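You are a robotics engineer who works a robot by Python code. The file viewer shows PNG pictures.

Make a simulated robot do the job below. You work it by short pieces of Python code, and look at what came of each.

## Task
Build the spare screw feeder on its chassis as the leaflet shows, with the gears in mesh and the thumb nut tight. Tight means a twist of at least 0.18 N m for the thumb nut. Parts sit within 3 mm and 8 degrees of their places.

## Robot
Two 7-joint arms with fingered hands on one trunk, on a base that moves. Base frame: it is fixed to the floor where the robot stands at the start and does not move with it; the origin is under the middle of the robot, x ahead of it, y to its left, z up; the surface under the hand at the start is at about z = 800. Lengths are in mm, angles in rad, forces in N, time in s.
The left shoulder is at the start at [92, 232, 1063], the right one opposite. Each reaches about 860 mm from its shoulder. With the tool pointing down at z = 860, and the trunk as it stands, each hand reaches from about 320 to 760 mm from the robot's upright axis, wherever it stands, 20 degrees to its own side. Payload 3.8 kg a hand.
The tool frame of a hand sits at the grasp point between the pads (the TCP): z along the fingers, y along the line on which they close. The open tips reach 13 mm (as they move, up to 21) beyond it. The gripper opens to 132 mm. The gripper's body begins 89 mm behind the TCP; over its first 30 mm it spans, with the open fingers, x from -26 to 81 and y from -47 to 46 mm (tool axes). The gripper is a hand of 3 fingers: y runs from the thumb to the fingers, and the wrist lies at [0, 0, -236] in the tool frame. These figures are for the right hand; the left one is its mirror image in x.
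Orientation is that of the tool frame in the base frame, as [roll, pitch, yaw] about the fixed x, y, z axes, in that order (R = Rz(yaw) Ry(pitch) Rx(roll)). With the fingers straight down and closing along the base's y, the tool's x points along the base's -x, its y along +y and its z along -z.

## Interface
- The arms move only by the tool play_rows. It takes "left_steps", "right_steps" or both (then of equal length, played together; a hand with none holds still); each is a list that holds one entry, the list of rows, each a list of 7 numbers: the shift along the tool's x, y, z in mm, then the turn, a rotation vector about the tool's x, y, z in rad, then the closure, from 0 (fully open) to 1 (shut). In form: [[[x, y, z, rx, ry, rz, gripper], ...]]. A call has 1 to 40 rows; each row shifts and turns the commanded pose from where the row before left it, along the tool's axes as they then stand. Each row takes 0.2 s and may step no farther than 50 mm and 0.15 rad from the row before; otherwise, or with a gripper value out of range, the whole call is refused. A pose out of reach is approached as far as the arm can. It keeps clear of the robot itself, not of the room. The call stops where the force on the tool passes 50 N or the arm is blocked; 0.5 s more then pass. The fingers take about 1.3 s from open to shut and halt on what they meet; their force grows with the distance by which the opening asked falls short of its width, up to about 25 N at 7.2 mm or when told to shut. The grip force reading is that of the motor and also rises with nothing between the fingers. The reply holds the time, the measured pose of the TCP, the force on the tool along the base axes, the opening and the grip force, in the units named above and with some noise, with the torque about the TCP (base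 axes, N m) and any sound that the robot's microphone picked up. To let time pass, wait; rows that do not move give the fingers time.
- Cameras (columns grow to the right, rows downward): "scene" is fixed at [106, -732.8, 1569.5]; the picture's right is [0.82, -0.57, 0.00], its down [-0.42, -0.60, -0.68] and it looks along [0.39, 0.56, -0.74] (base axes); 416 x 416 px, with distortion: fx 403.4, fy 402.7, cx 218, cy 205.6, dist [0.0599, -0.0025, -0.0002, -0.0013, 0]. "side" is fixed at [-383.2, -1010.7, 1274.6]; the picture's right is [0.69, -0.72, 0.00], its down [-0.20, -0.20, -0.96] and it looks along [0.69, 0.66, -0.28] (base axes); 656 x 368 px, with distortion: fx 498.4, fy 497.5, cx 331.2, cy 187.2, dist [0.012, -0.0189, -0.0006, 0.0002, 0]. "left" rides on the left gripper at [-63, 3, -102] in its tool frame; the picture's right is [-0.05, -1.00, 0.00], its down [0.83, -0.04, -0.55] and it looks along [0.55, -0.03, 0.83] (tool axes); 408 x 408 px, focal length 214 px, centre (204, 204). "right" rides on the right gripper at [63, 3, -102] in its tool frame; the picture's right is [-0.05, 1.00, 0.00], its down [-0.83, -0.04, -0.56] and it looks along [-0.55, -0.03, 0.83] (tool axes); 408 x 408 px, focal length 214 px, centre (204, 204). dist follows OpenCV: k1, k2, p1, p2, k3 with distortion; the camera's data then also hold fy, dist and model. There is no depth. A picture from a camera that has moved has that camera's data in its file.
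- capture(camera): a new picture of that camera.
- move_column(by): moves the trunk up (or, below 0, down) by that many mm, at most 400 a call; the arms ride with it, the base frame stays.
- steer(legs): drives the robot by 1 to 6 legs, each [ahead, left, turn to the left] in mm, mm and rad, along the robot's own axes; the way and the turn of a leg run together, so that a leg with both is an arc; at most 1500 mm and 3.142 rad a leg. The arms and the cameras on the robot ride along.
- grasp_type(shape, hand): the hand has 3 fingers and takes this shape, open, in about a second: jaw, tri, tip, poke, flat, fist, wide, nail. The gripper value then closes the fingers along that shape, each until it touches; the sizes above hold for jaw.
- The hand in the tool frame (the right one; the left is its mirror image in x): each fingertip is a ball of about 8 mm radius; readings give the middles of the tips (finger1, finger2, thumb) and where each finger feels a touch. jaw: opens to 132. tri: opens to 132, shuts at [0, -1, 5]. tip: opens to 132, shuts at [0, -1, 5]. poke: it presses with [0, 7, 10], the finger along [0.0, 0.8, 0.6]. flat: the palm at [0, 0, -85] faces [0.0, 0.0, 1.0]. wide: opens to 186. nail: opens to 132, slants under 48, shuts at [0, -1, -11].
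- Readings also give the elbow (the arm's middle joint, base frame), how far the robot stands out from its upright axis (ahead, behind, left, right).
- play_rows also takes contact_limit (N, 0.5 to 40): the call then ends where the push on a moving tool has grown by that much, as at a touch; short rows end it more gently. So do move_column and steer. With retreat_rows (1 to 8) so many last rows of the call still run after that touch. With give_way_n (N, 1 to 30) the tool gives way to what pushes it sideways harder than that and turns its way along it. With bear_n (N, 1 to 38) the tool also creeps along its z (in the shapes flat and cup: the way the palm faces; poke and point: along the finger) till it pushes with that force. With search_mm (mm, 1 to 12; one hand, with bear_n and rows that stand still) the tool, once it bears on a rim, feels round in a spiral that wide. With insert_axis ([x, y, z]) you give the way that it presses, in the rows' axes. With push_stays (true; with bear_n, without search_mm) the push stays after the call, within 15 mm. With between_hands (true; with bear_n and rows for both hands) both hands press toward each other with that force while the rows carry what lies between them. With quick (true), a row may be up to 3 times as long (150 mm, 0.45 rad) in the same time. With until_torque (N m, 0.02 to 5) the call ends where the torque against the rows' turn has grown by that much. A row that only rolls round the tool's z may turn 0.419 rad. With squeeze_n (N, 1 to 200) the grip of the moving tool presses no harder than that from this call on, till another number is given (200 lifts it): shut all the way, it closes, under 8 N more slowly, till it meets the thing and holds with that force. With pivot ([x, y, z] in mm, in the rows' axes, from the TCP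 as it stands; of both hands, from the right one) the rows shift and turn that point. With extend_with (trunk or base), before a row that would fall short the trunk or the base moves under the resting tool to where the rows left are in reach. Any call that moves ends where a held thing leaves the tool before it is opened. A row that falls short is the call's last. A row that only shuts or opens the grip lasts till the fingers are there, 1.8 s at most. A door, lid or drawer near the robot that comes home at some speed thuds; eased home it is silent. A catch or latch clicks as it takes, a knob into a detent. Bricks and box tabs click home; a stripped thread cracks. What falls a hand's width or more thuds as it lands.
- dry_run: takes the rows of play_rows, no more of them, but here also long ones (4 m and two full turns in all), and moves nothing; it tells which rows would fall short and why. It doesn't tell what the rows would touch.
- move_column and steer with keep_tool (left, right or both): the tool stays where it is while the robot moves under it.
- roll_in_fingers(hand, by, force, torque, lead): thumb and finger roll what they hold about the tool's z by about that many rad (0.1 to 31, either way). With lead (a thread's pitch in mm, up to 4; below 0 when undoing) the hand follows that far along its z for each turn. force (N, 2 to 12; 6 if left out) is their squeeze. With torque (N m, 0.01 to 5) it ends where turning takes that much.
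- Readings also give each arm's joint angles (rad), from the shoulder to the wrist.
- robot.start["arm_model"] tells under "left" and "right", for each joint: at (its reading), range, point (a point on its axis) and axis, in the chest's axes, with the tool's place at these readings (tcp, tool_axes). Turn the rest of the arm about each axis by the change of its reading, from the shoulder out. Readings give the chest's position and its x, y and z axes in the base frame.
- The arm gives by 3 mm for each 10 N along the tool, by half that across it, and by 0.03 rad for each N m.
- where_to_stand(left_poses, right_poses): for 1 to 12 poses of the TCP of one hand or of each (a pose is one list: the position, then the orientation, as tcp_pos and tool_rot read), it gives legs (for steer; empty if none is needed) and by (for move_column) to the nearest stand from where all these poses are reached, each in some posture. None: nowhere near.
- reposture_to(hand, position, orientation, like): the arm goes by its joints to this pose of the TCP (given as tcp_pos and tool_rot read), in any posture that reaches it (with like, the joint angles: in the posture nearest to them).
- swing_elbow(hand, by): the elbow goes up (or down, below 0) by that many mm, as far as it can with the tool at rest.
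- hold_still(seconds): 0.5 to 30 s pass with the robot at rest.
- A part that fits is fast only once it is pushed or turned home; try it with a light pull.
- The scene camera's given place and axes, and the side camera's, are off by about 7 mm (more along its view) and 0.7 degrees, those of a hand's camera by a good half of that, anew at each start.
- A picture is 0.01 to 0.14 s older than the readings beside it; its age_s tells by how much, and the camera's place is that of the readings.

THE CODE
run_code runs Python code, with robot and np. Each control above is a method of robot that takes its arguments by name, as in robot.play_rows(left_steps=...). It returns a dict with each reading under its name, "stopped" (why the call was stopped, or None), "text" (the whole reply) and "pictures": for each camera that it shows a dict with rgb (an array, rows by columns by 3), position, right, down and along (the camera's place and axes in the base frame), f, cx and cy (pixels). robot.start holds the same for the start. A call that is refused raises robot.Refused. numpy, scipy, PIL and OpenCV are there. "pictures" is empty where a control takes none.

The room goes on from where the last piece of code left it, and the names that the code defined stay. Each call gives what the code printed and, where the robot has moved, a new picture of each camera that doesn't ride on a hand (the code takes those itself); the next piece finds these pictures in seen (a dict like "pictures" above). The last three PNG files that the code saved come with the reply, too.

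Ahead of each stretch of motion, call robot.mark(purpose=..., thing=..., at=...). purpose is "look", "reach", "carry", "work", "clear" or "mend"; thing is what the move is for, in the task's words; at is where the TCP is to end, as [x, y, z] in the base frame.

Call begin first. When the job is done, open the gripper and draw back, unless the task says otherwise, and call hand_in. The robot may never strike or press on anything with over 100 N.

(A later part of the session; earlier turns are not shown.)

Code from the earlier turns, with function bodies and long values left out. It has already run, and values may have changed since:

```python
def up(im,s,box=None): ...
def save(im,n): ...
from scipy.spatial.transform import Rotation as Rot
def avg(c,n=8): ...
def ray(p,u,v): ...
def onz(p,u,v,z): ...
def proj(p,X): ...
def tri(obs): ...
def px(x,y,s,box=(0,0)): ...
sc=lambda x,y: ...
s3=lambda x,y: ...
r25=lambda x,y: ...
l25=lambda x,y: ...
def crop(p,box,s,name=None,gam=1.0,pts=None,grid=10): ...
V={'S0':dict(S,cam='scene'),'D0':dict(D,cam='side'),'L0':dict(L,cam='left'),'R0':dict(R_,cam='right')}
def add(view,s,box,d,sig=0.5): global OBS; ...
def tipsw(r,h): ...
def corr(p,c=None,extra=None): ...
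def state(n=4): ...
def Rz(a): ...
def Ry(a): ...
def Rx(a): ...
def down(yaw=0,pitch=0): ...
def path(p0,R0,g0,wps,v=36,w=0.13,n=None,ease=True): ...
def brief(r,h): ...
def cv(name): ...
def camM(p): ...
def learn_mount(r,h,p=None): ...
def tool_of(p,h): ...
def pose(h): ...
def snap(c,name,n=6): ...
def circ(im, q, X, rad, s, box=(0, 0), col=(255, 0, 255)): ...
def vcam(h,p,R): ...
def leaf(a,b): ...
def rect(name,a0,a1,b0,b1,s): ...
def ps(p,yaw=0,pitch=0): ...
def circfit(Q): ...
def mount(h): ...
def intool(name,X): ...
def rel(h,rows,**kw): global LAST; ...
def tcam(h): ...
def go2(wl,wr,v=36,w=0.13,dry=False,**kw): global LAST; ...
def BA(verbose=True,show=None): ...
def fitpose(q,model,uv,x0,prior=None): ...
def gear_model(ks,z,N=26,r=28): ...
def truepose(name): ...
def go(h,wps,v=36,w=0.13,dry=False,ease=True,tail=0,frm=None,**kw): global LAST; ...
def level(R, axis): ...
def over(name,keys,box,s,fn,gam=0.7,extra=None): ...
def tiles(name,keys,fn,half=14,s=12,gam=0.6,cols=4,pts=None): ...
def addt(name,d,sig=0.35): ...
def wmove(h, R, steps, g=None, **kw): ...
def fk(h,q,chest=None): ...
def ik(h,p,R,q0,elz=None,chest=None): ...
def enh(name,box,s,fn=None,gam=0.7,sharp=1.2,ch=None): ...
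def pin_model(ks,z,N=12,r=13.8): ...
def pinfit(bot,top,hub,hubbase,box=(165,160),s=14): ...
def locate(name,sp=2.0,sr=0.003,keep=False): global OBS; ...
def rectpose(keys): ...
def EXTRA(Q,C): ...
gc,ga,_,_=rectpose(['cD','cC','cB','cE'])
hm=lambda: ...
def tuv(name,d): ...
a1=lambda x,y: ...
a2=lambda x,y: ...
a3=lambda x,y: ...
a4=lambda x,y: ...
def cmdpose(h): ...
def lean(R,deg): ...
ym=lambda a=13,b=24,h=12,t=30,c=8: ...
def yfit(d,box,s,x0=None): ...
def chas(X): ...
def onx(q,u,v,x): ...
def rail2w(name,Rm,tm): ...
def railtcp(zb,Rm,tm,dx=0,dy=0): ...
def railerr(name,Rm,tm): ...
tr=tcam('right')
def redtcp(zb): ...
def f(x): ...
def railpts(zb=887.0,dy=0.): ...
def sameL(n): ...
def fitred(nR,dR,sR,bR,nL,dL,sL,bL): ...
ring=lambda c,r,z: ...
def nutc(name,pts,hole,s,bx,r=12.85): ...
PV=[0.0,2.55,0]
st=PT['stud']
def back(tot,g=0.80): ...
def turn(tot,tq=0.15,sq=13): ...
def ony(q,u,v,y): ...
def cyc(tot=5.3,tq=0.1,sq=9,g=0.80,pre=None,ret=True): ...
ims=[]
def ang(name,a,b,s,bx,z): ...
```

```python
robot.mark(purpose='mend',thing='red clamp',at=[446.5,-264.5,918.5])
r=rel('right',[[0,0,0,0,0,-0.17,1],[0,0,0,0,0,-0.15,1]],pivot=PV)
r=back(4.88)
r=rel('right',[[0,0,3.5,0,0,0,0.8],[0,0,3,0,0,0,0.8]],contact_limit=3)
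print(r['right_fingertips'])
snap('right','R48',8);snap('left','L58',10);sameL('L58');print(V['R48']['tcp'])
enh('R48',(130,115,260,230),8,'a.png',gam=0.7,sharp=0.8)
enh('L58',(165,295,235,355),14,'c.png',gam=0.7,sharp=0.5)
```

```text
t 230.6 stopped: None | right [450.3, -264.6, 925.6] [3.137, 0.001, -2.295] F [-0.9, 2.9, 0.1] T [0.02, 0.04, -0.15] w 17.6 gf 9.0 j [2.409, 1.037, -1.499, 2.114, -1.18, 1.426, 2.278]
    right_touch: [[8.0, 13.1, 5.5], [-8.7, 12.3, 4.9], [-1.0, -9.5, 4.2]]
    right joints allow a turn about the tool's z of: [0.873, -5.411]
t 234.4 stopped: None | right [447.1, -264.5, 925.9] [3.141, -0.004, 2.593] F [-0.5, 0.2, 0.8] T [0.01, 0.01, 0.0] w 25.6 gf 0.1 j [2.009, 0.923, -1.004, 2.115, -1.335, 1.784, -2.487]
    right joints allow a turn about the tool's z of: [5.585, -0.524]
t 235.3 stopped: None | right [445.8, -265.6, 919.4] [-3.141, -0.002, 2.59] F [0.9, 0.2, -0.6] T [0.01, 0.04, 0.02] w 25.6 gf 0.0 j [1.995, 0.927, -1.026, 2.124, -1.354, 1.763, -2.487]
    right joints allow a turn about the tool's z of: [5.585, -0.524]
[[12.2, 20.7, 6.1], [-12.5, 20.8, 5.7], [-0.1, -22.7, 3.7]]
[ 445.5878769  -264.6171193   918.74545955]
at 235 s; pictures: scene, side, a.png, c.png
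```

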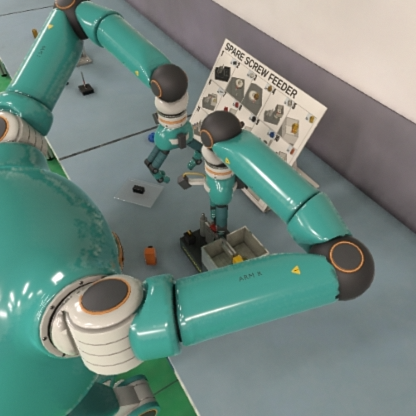

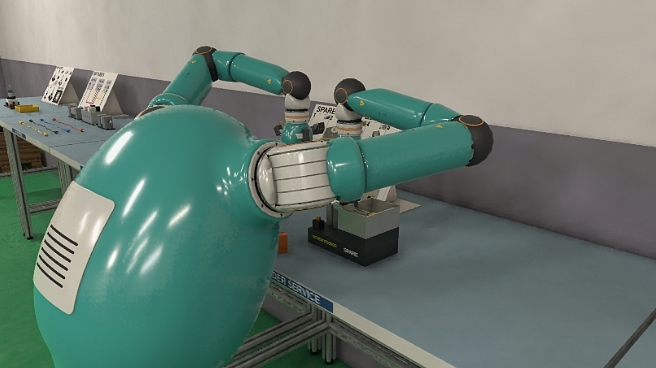

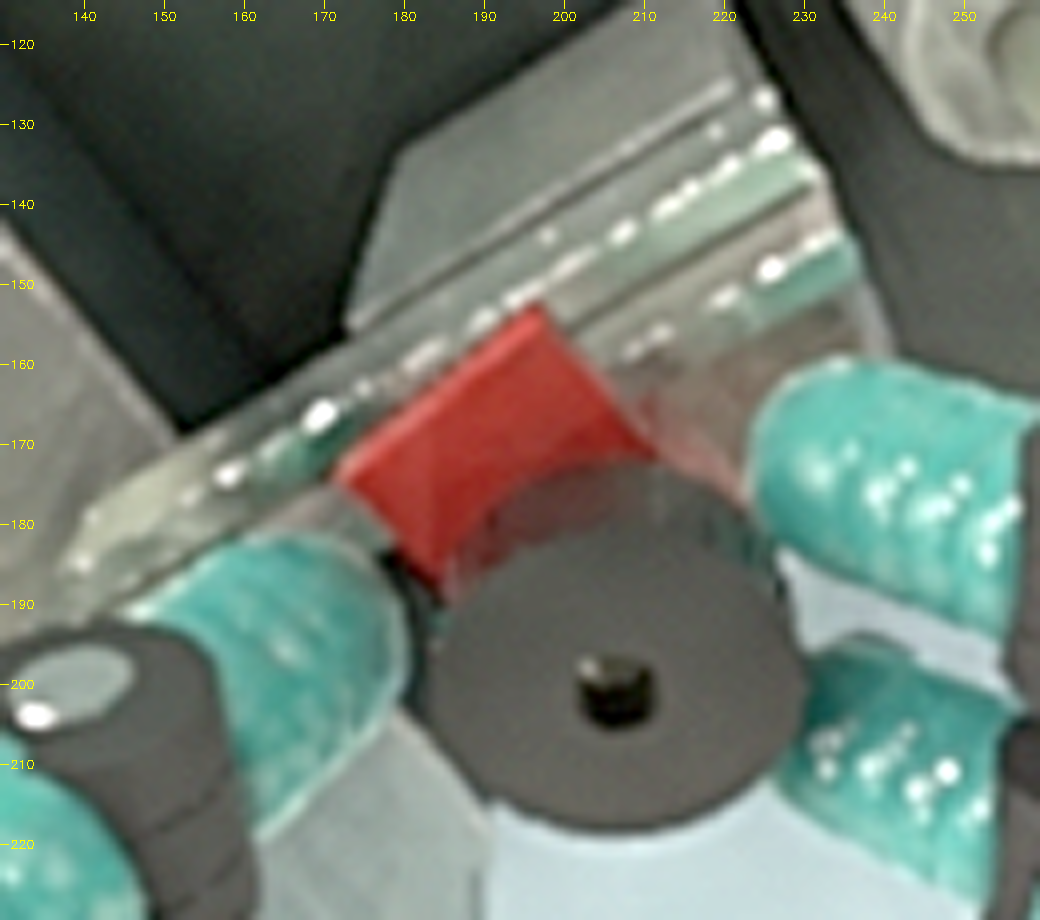

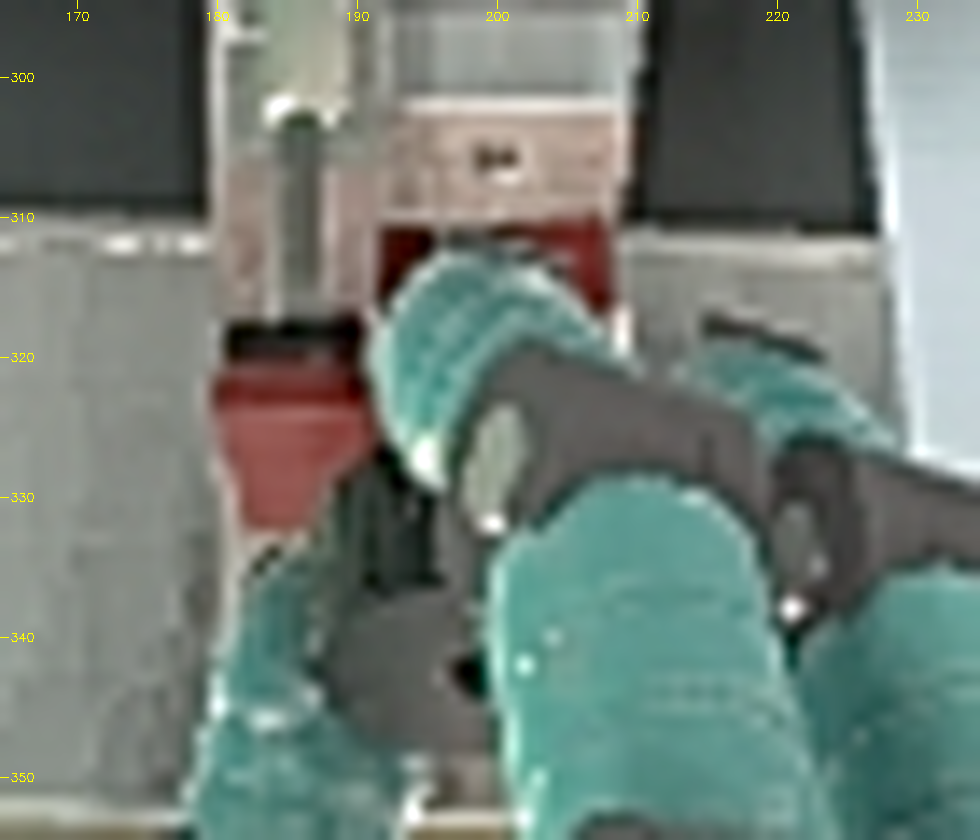

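```python
bx=(130,115)
print('rail',ang('R48',(320,415),(775,140),8,bx,902.5)[0],'block',ang('R48',(352,330),(730,85),8,bx,887.5)[0],'nose',ang('R48',(338,482),(543,315),8,bx,909.5),ang('R48',(338,482),(440,598),8,bx,909.5)[0],ang('R48',(543,315),(660,455),8,bx,909.5)[0])
nz=nutc('R48',[(618,836),(618,520),(428,682),(806,682),(480,790),(760,790)],(616,692),8,bx)
zc=nz[2]+13.6
cn=onz(tr,*px(338,482,8,bx),zc);print('corner in tool',cn.round(2),'rel',(cn[:2]-nz[:2]).round(2),np.linalg.norm(cn[:2]-nz[:2]))
thb=np.array([-0.1,-22.3,4.0])
for d_ in range(0,30,3):
    Rr_=Rot.from_rotvec([0,0,np.radians(d_)]).as_matrix();b=Rr_@(thb-np.r_[nz[:2],0])+np.r_[nz[:2],0]
    print(d_,round(np.linalg.norm(b-cn),2),end='; ')
```

```text
rail -0.4 block 0.8 nose (np.float64(7.9), np.float64(19.8), array([ 427.3, -273.2,  909.5]), array([ 425.6, -253.4,  909.5])) 3.5 6.2
R48 [ 2.12  2.88 -6.81] [-0.35  0.16 -0.03 -0.05 -0.12  0.35 -0.17 -0.17]
corner in tool [ 12.23 -16.37   6.79] rel [ 10.11 -19.25] 21.744773410506184
0 13.97; 3 12.85; 6 11.74; 9 10.65; 12 9.57; 15 8.52; 18 7.52; 21 6.58; 24 5.75; 27 5.08;
at 235 s; pictures: none, as the robot has not moved
```

```python
r=rel('right',[[0,0,0,0,0,a,0.8] for a in(0.12,0.11,0.07,0.05,0.05)],pivot=PV,until_torque=0.15)
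snap('right','R49',8);snap('left','L59',10);sameL('L59');print(V['R49']['tcp'])
enh('R49',(130,115,260,230),8,'a.png',gam=0.7,sharp=0.8)
enh('L59',(165,295,235,355),14,'c.png',gam=0.7,sharp=0.5)
```

```text
t 236.8 stopped: None | right [446.7, -266.0, 920.6] [-3.139, 0.002, 2.188] F [1.6, -2.8, 3.0] T [-0.08, 0.03, 0.11] w 24.7 gf 0.1 j [2.014, 0.932, -1.045, 2.126, -1.347, 1.751, -2.086]
    right_touch: [-, -, [3.7, -19.2, 9.8]]
    right joints allow a turn about the tool's z of: [5.236, -0.873]
[ 446.31950902 -265.49350546  920.31020696]
at 237 s; pictures: scene, side, a.png, c.png
```

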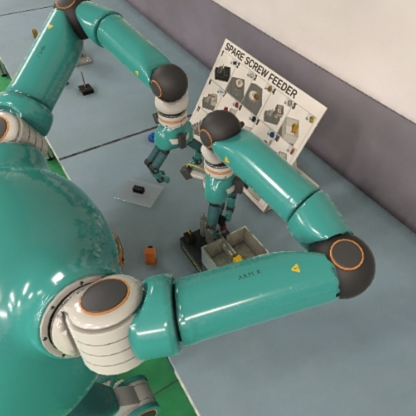

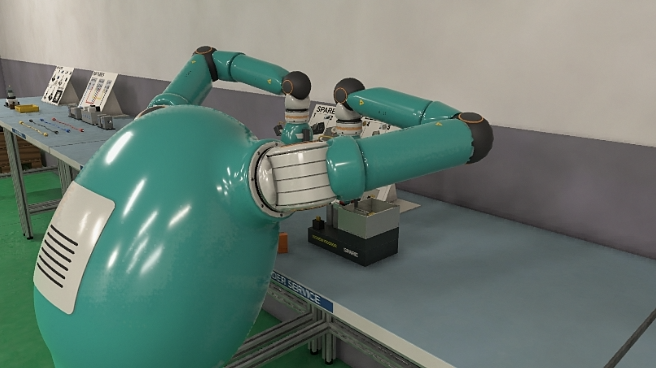

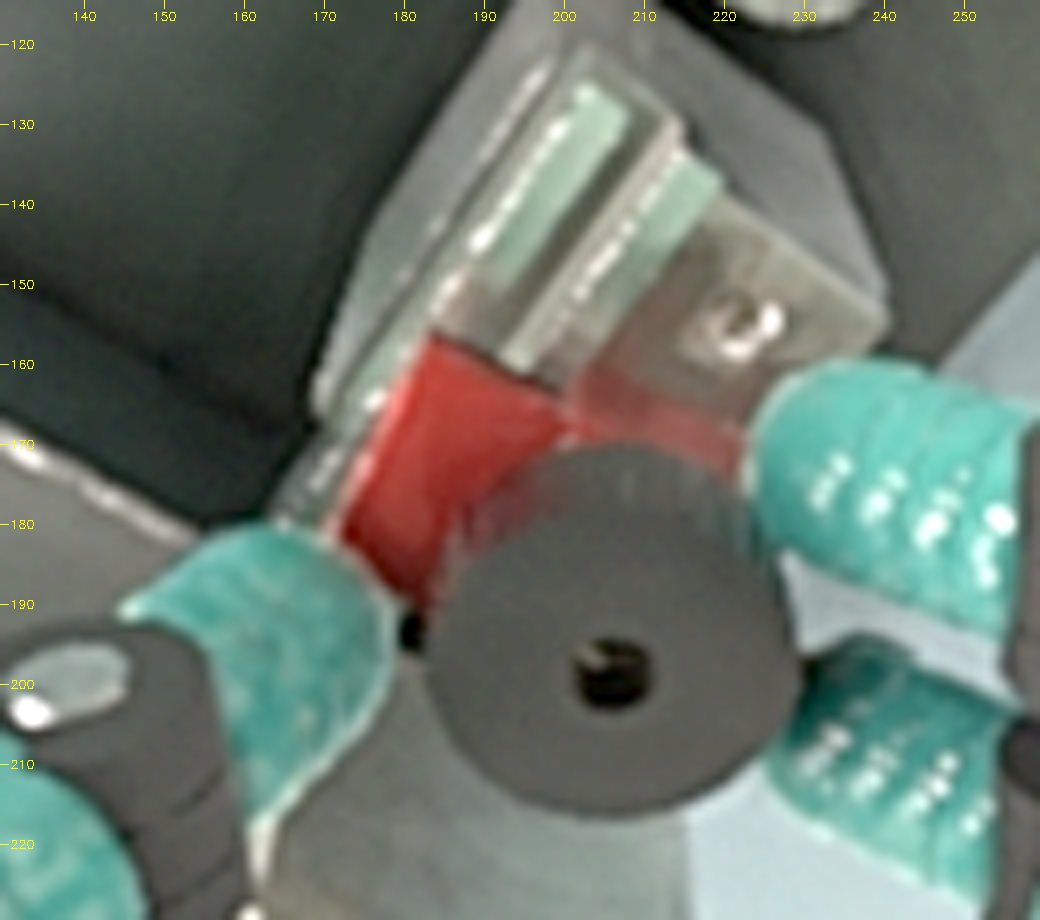

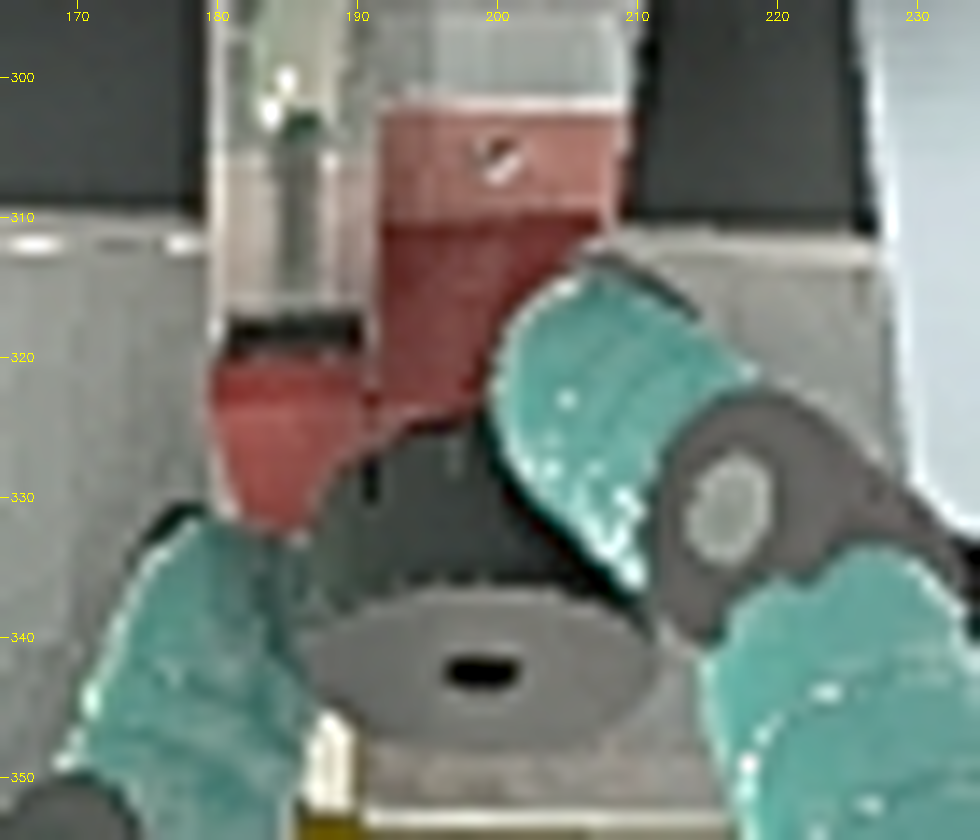

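```python
robot.mark(purpose='mend',thing='thumb nut',at=[446.5,-265,923.5])
r=rel('right',[[0,0,-3.5,0,0,-0.1,0.8],[0,0,0,0,0,0,1]],pivot=PV,squeeze_n=20)
snap('right','R50',8)
r=rel('right',[[0,0,0,0,0,-0.1,1],[0,0,0,0,0,-0.12,1]],pivot=PV)
r=rel('right',[[0,0,0,0,0,-0.2,1],[0,0,0,0,0,-0.18,1]],pivot=PV)
print(r['right_fingertips'])
snap('right','R51',8);snap('left','L60',10);sameL('L60');print(V['R51']['tcp'])
enh('R51',(130,115,260,230),8,'a.png',gam=0.7,sharp=0.8)
enh('L60',(165,295,235,355),14,'c.png',gam=0.7,sharp=0.5)
```

```text
t 238.7 stopped: None | right [445.3, -264.0, 923.2] [3.141, 0.0, 2.29] F [0.4, 0.5, -0.4] T [-0.07, 0.13, 0.08] w 16.2 gf 20.0 j [2.011, 0.925, -1.033, 2.122, -1.344, 1.759, -2.183]
    right_touch: [[9.0, 12.6, 5.6], [-8.9, 11.6, 5.4], [2.8, -19.0, 13.0]]
    right joints allow a turn about the tool's z of: [5.585, -0.873]
t 239.9 stopped: None | right [447.7, -264.3, 922.0] [3.139, -0.003, 2.503] F [-0.3, 0.8, -0.2] T [0.02, -0.04, -0.1] w 16.2 gf 20.1 j [1.991, 0.922, -1.009, 2.124, -1.353, 1.772, -2.398]
    right_touch: [[9.0, 12.1, 5.9], [-8.3, 12.0, 4.8], [-1.3, -10.2, 3.6]]
    right joints allow a turn about the tool's z of: [5.585, -0.524]
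t 240.7 stopped: None | right [446.6, -265.5, 923.2] [3.134, 0.001, 2.892] F [-3.0, 1.5, 0.6] T [0.04, 0.02, -0.06] w 16.1 gf 20.2 j [2.004, 0.929, -1.012, 2.124, -1.346, 1.77, -2.787]
    right_touch: [[7.8, 13.1, 6.1], [-7.9, 12.6, 6.1], [-1.6, -10.1, 2.8]]
    right joints allow a turn about the tool's z of: [5.934, -0.175]
[[11.6, 15.8, 6.4], [-12.1, 16.5, 4.9], [-0.3, -16.2, 3.3]]
[ 446.83050073 -265.98750148  921.58668514]
at 241 s; pictures: scene, side, a.png, c.png
```

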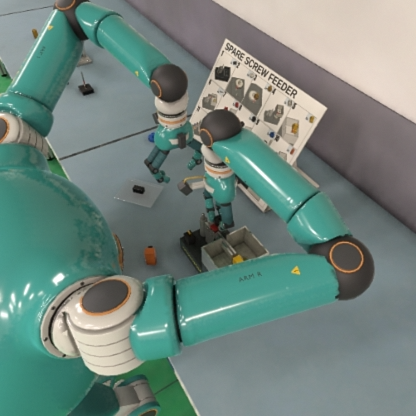

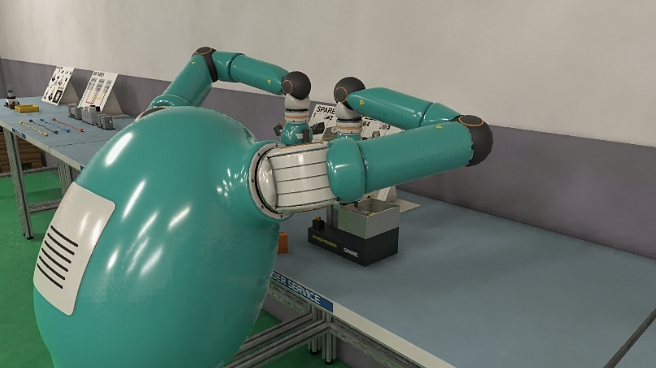

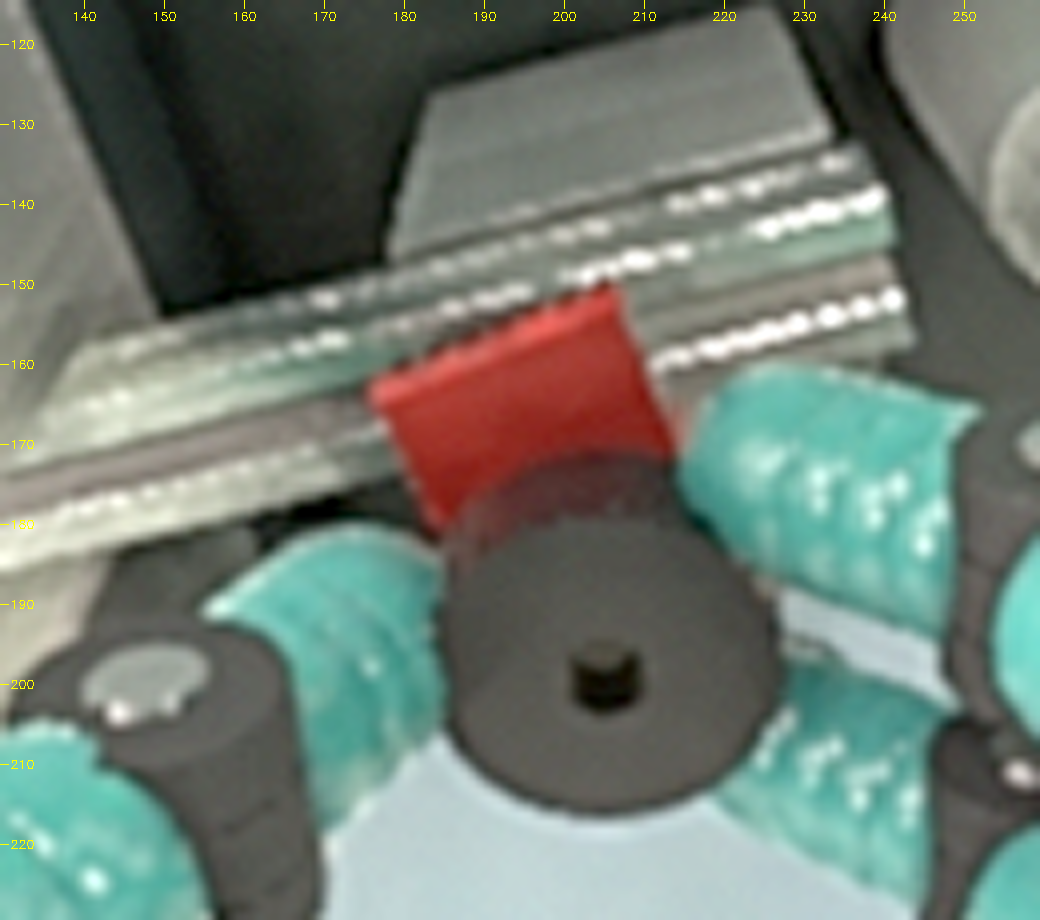

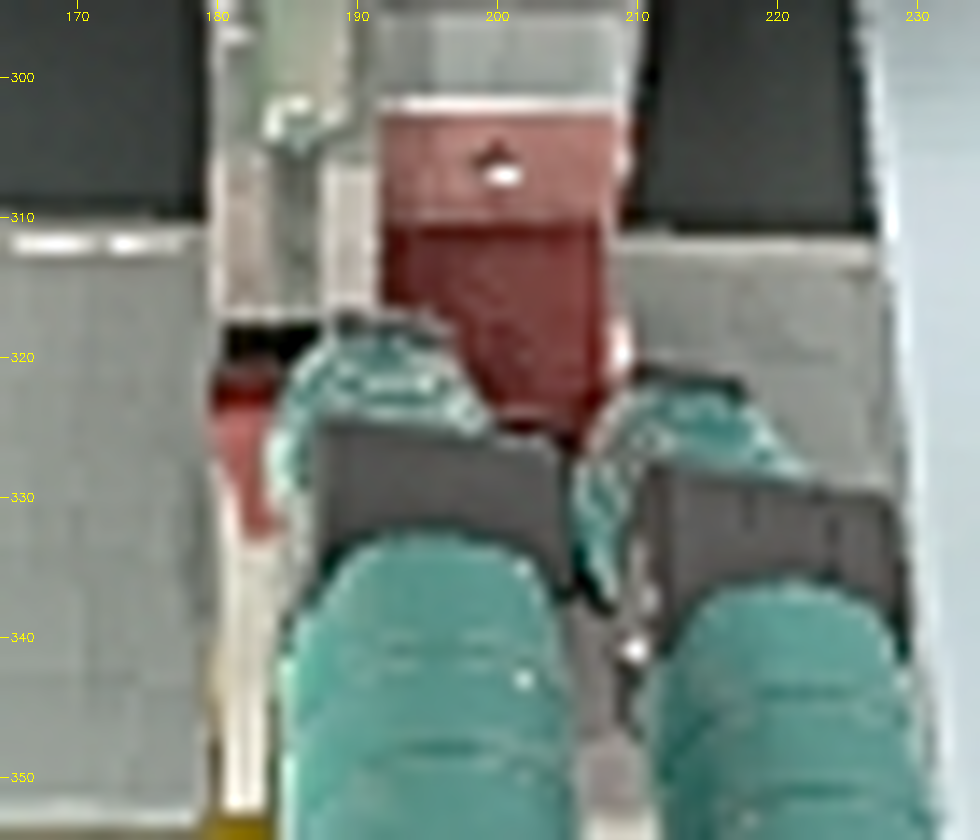

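```python
robot.mark(purpose='mend',thing='red clamp',at=[447.5,-263,918])
r=rel('right',[[0,0,0,0,0,0,0.8],[0,1.0,1.5,0,0,0.14,0.8],[0,0.9,2.6,0,0,0.14,0.8]],pivot=PV)
r=rel('right',[[0,0,0,0,0,a,0.8] for a in(0.1,0.08,0.06,0.05)],pivot=[0,0.65,0],until_torque=0.15)
snap('right','R52',8);snap('left','L61',10);sameL('L61');print(V['R52']['tcp'])
enh('R52',(130,115,260,230),8,'a.png',gam=0.7,sharp=0.8)
enh('L61',(165,295,235,355),14,'c.png',gam=0.7,sharp=0.5)
```

```text
t 242.4 stopped: None | right [447.4, -263.4, 918.5] [3.137, 0.005, 2.614] F [0.3, 1.0, 0.1] T [0.0, -0.01, -0.01] w 26.1 gf 0.1 j [2.014, 0.925, -1.033, 2.124, -1.353, 1.756, -2.505]
    right joints allow a turn about the tool's z of: [5.585, -0.524]
t 243.6 stopped: None | right [447.3, -264.2, 920.4] [3.141, 0.0, 2.319] F [1.4, -2.6, 0.4] T [0.0, 0.01, 0.04] w 26.4 gf 0.1 j [2.025, 0.934, -1.044, 2.121, -1.342, 1.747, -2.217]
    right_touch: [-, -, [3.8, -19.6, 10.0]]
    right joints allow a turn about the tool's z of: [5.411, -0.698]
[ 447.08132672 -263.68158385  919.53963462]
at 244 s; pictures: scene, side, a.png, c.png
```

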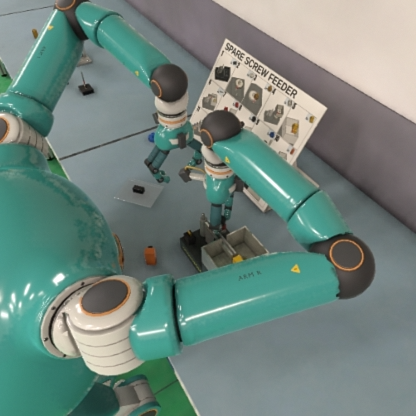

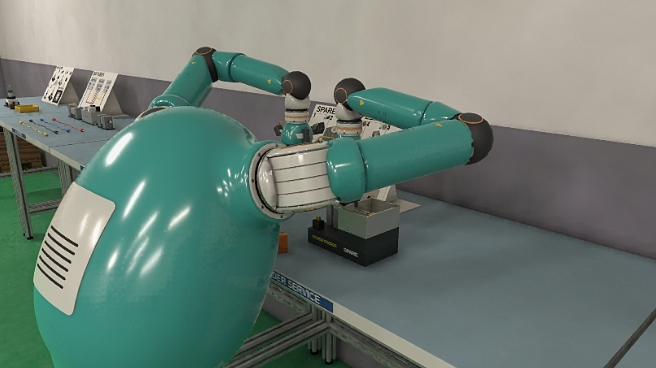

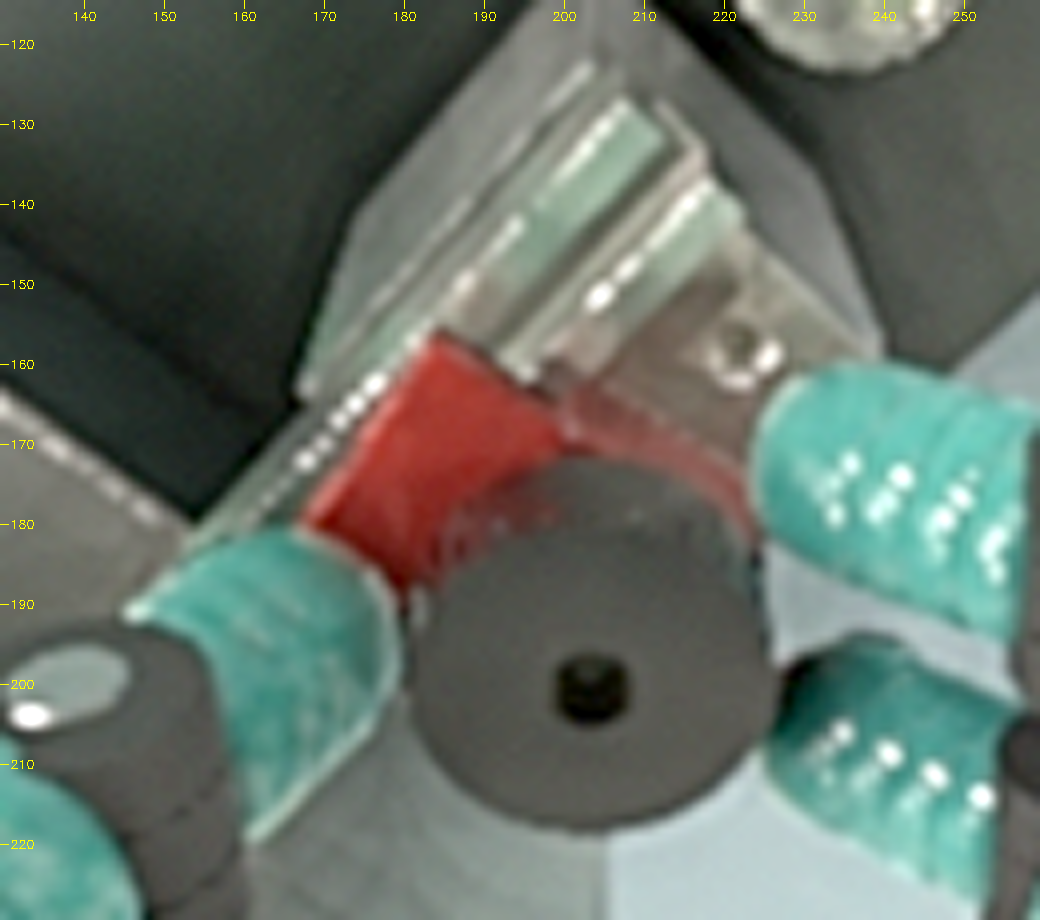

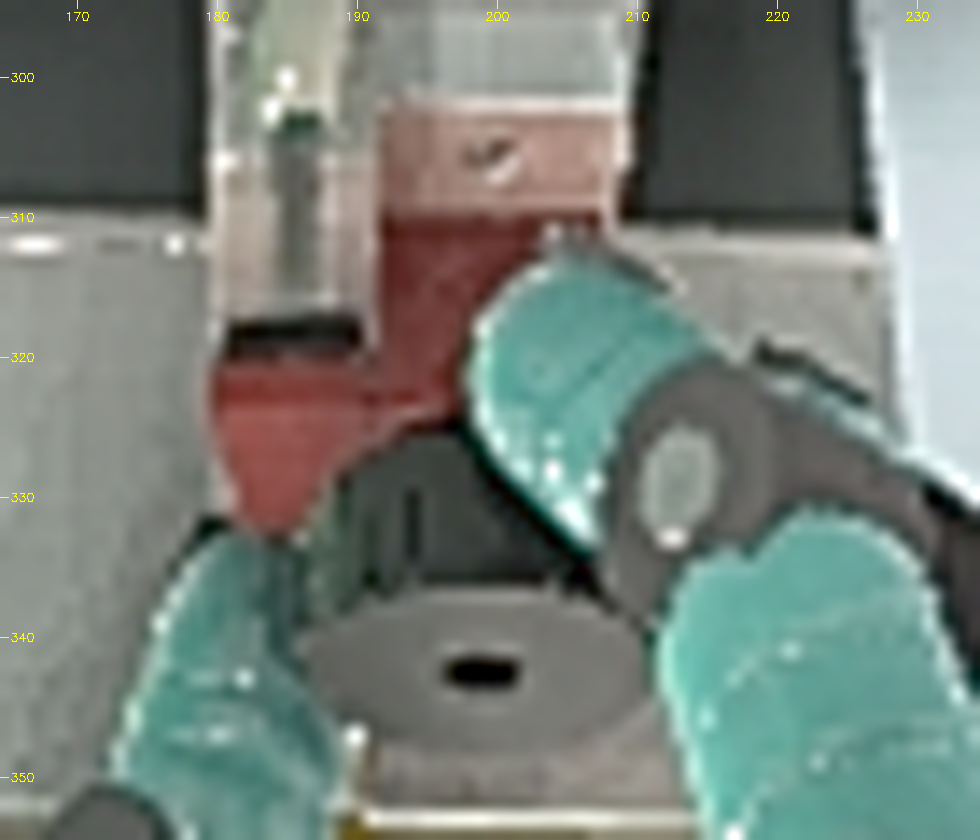

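```python
bx=(130,115)
print('R52 rail',ang('R52',(305,462),(618,105),8,bx,902.5)[0],'block',ang('R52',(305,390),(585,68),8,bx,887.5)[0],'nose end',ang('R52',(308,527),(440,340),8,bx,909.5),'side',ang('R52',(440,340),(575,445),8,bx,909.5)[0])
print('R49 rail',ang('R49',(372,402),(582,95),8,bx,902.5)[0],'nose end',ang('R49',(333,540),(436,340),8,bx,909.5),'side',ang('R49',(436,340),(575,430),8,bx,909.5)[0])
save(np.hstack([enh(n,(175,303,213,336),10,None,gam=0.7,sharp=0.5) for n in('L48','L52','L58','L61')]),'c.png')
print(cmdpose('right')[0],pose('right')[0])
```

```text
R52 rail 0.6 block 0.1 nose end (np.float64(6.5), np.float64(18.1), array([ 427.7, -271.8,  909.5]), array([ 426.6, -253.8,  909.5])) side 1.9
R49 rail -0.3 nose end (np.float64(6.7), np.float64(18.1), array([ 428.3, -271.6,  909.5]), array([ 427.1, -253.5,  909.5])) side -0.2
[ 446.98311721 -263.60240151  917.89767153] [ 447.08132672 -263.68158385  919.53963462]
at 244 s; pictures: scene, side, c.png
```

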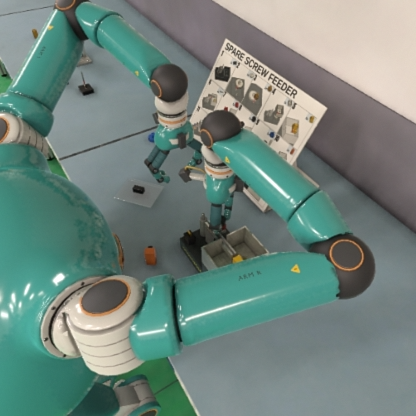

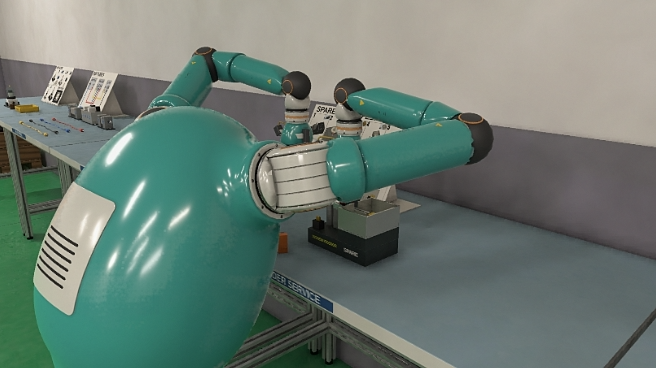

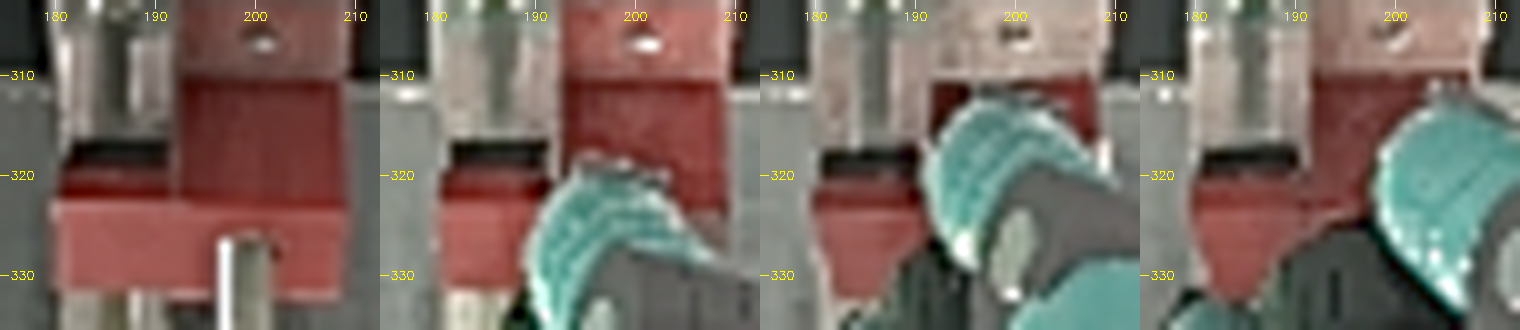

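```python
robot.mark(purpose='mend',thing='thumb nut',at=[446,-264,925.8])
r=rel('right',[[0,-1.0,-4.5,0,0,-0.03,0.8],[0,-0.9,-3.3,0,0,0,0.8]],pivot=[0,0.65,0])
r=rel('right',[[0,0,0,0,0,0.3,0.8],[0,0,0,0,0,0.3,0.8],[0,0,0,0,0,0,1]]+[[0,0,0,0,0,-a,1] for a in(0.2,0.35,0.35,0.25)],pivot=PV,squeeze_n=14)
snap('right','R53',8);snap('left','L62',10);sameL('L62');print(V['R53']['tcp'])
enh('R53',(130,115,260,230),8,'a.png',gam=0.7,sharp=0.8)
```

```text
t 244.9 stopped: None | right [446.3, -264.9, 924.9] [3.139, -0.002, 2.346] F [0.0, -0.7, -0.5] T [0.04, 0.03, 0.02] w 26.1 gf 0.0 j [2.032, 0.935, -1.033, 2.119, -1.326, 1.756, -2.244]
    right joints allow a turn about the tool's z of: [5.411, -0.698]
t 247.7 stopped: None | right [447.5, -265.9, 926.3] [3.133, 0.001, 2.896] F [2.3, 3.1, 0.3] T [0.04, 0.01, -0.02] w 17.7 gf 14.0 j [1.97, 0.913, -0.981, 2.121, -1.361, 1.796, -2.791]
    right_touch: [[9.3, 12.6, 5.5], [-9.4, 12.1, 4.8], [-0.3, -10.3, 4.8]]
    right joints allow a turn about the tool's z of: [5.934, -0.175]
[ 447.63479052 -264.30018123  925.46430628]
at 248 s; pictures: scene, side, a.png
```

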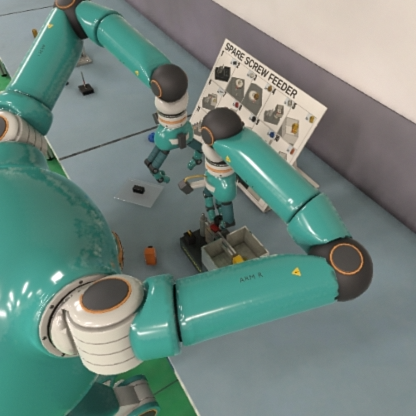

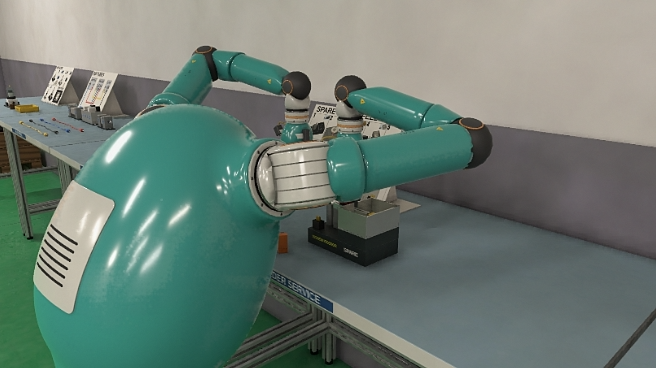

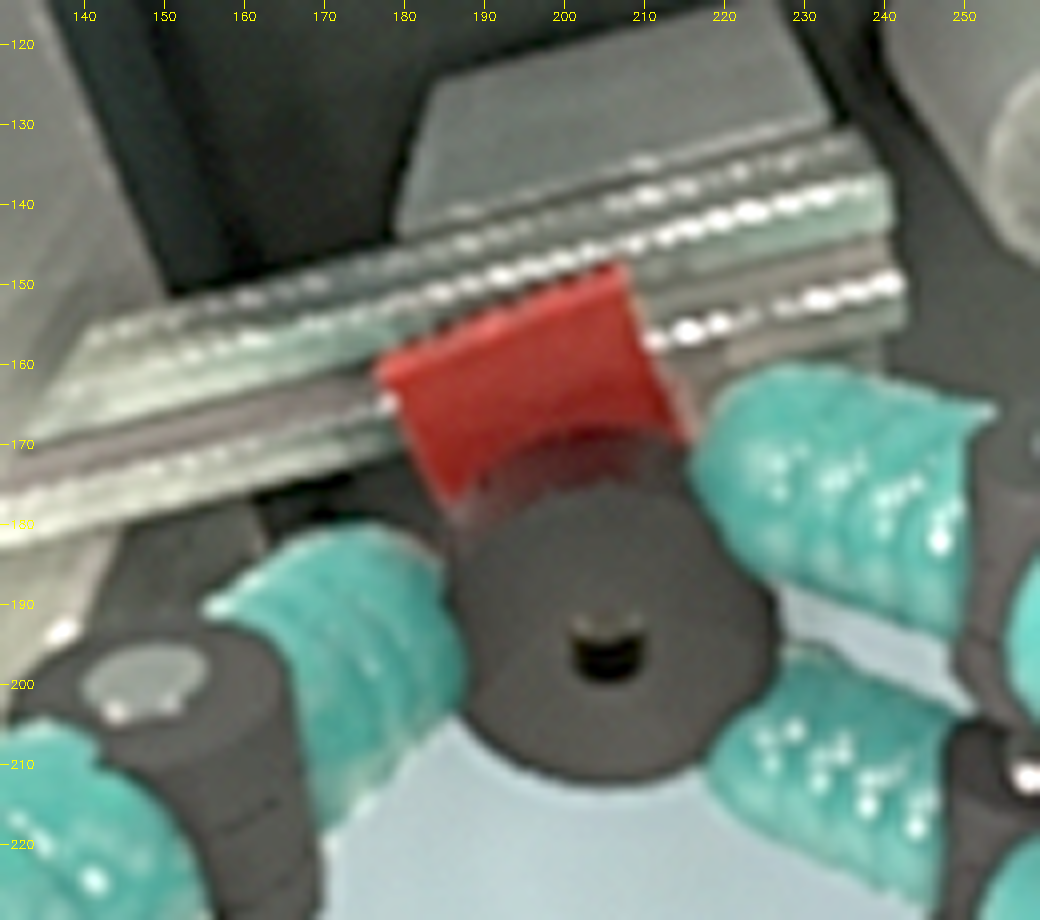

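```python
robot.mark(purpose='mend',thing='red clamp',at=[447.5,-263,918])
r=rel('right',[[0,0,0,0,0,0,0.8],[0,1.0,3.5,0,0,0.14,0.8],[0,0.9,4.0,0,0,0.14,0.8]],pivot=PV)
r=rel('right',[[0,0,0,0,0,a,0.8] for a in(0.1,0.08,0.06,0.04)],pivot=[0,0.65,0],until_torque=0.15)
snap('right','R54',8);snap('left','L63',10);sameL('L63');print(V['R54']['tcp'])
enh('R54',(130,115,260,230),8,'a.png',gam=0.7,sharp=0.8)
save(np.hstack([enh(n,(175,303,213,336),10,None,gam=0.7,sharp=0.5) for n in('L48','L61','L63')]),'c.png')
```

```text
t 249.3 stopped: None | right [447.4, -263.4, 919.3] [3.138, -0.003, 2.618] F [0.5, 0.9, 0.7] T [0.0, 0.02, 0.0] w 26.2 gf 0.1 j [1.97, 0.911, -1.004, 2.119, -1.368, 1.778, -2.515]
    right joints allow a turn about the tool's z of: [5.585, -0.524]
t 250.6 stopped: None | right [447.1, -263.6, 919.5] [-3.137, -0.002, 2.34] F [2.6, -2.5, 2.8] T [-0.01, 0.04, 0.06] w 25.4 gf 0.0 j [2.035, 0.937, -1.082, 2.119, -1.34, 1.721, -2.246]
    right_touch: [-, -, [3.2, -19.9, 9.7]]
    right joints allow a turn about the tool's z of: [5.411, -0.698]
[ 446.62647192 -264.06003986  919.19249921]
at 251 s; pictures: scene, side, a.png, c.png
```

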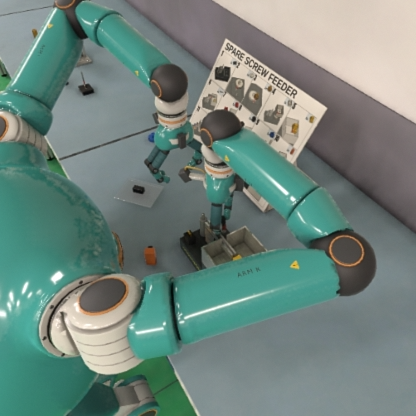

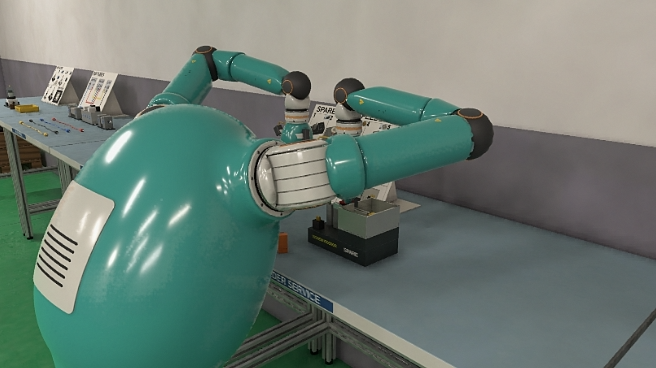

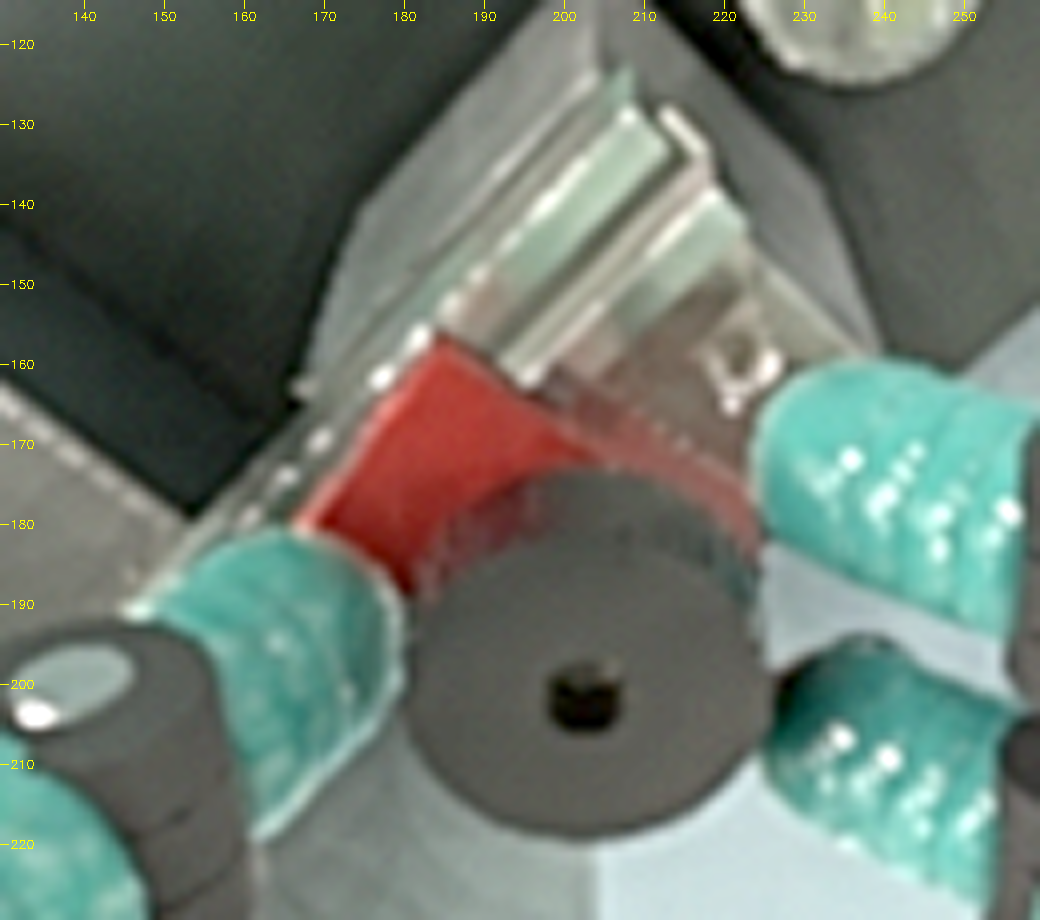

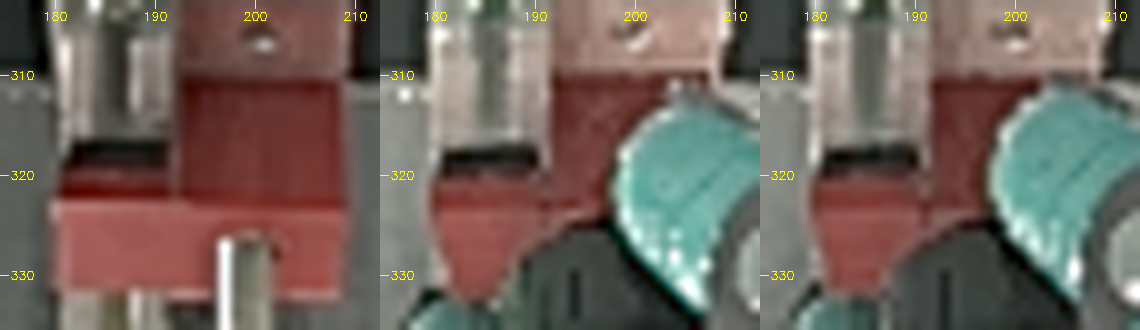

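```python
print(cmdpose('right')[0])
r=rel('right',[[0,0,0,0,0,-0.14,0.8],[0,0,0,0,0,-0.12,0.8]],pivot=[0,0.65,0])
dz=0.5*(r['right_tcp_pos'][2]+pose('right')[0][2])-916.4;print('dz',dz)
r=rel('right',[[0,0,float(np.clip(dz,1.2,3.2)),0,0,0,0.8]],contact_limit=2.5)
r=rel('right',[[0,0,0,0,0,a,0.8] for a in(0.08,0.07,0.05,0.04)],pivot=[0,0.65,0],until_torque=0.15)
snap('right','R55',8);snap('left','L64',10);sameL('L64');print(V['R55']['tcp'])
enh('R55',(130,115,260,230),8,'a.png',gam=0.7,sharp=0.8)
save(np.hstack([enh(n,(175,303,213,336),10,None,gam=0.7,sharp=0.5) for n in('L48','L63','L64')]),'c.png')
```

```text
[ 446.67089149 -263.41090372  918.88983819]
t 251.5 stopped: None | right [445.2, -263.2, 919.1] [3.137, -0.002, 2.597] F [0.3, 0.7, 0.3] T [0.02, -0.01, 0.0] w 26.7 gf 0.0 j [2.049, 0.944, -1.077, 2.122, -1.332, 1.719, -2.501]
    right joints allow a turn about the tool's z of: [5.585, -0.524]
dz 3.369966378266213
t 252.5 stopped: stopped in row 1 (right hand): the force on the tool changed by as much as was asked; the commanded pose now lies on the row's line, as far along as the tool got | right [446.2, -262.7, 915.9] [3.14, -0.001, 2.596] F [-0.4, -0.3, 1.3] T [0.01, 0.01, -0.01] w 25.5 gf 0.1 j [2.044, 0.944, -1.08, 2.124, -1.339, 1.717, -2.499]
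    right_touch: [-, -, [0.4, -21.1, 11.1]]
    right joints allow a turn about the tool's z of: [5.585, -0.524]
    stopped in row 1 (right hand): the force on the tool changed by as much as was asked; the commanded pose now lies on the row's line, as far along as the tool got
t 253.6 stopped: None | right [446.2, -264.2, 917.4] [3.141, 0.0, 2.364] F [0.1, -1.9, -0.9] T [0.01, 0.0, 0.04] w 25.7 gf 0.1 j [2.054, 0.948, -1.091, 2.128, -1.333, 1.71, -2.267]
    right_touch: [-, -, [4.3, -17.3, 6.3]]
    right joints allow a turn about the tool's z of: [5.411, -0.698]
[ 445.0362894  -264.42810038  916.64879611]
at 254 s; pictures: scene, side, a.png, c.png
```

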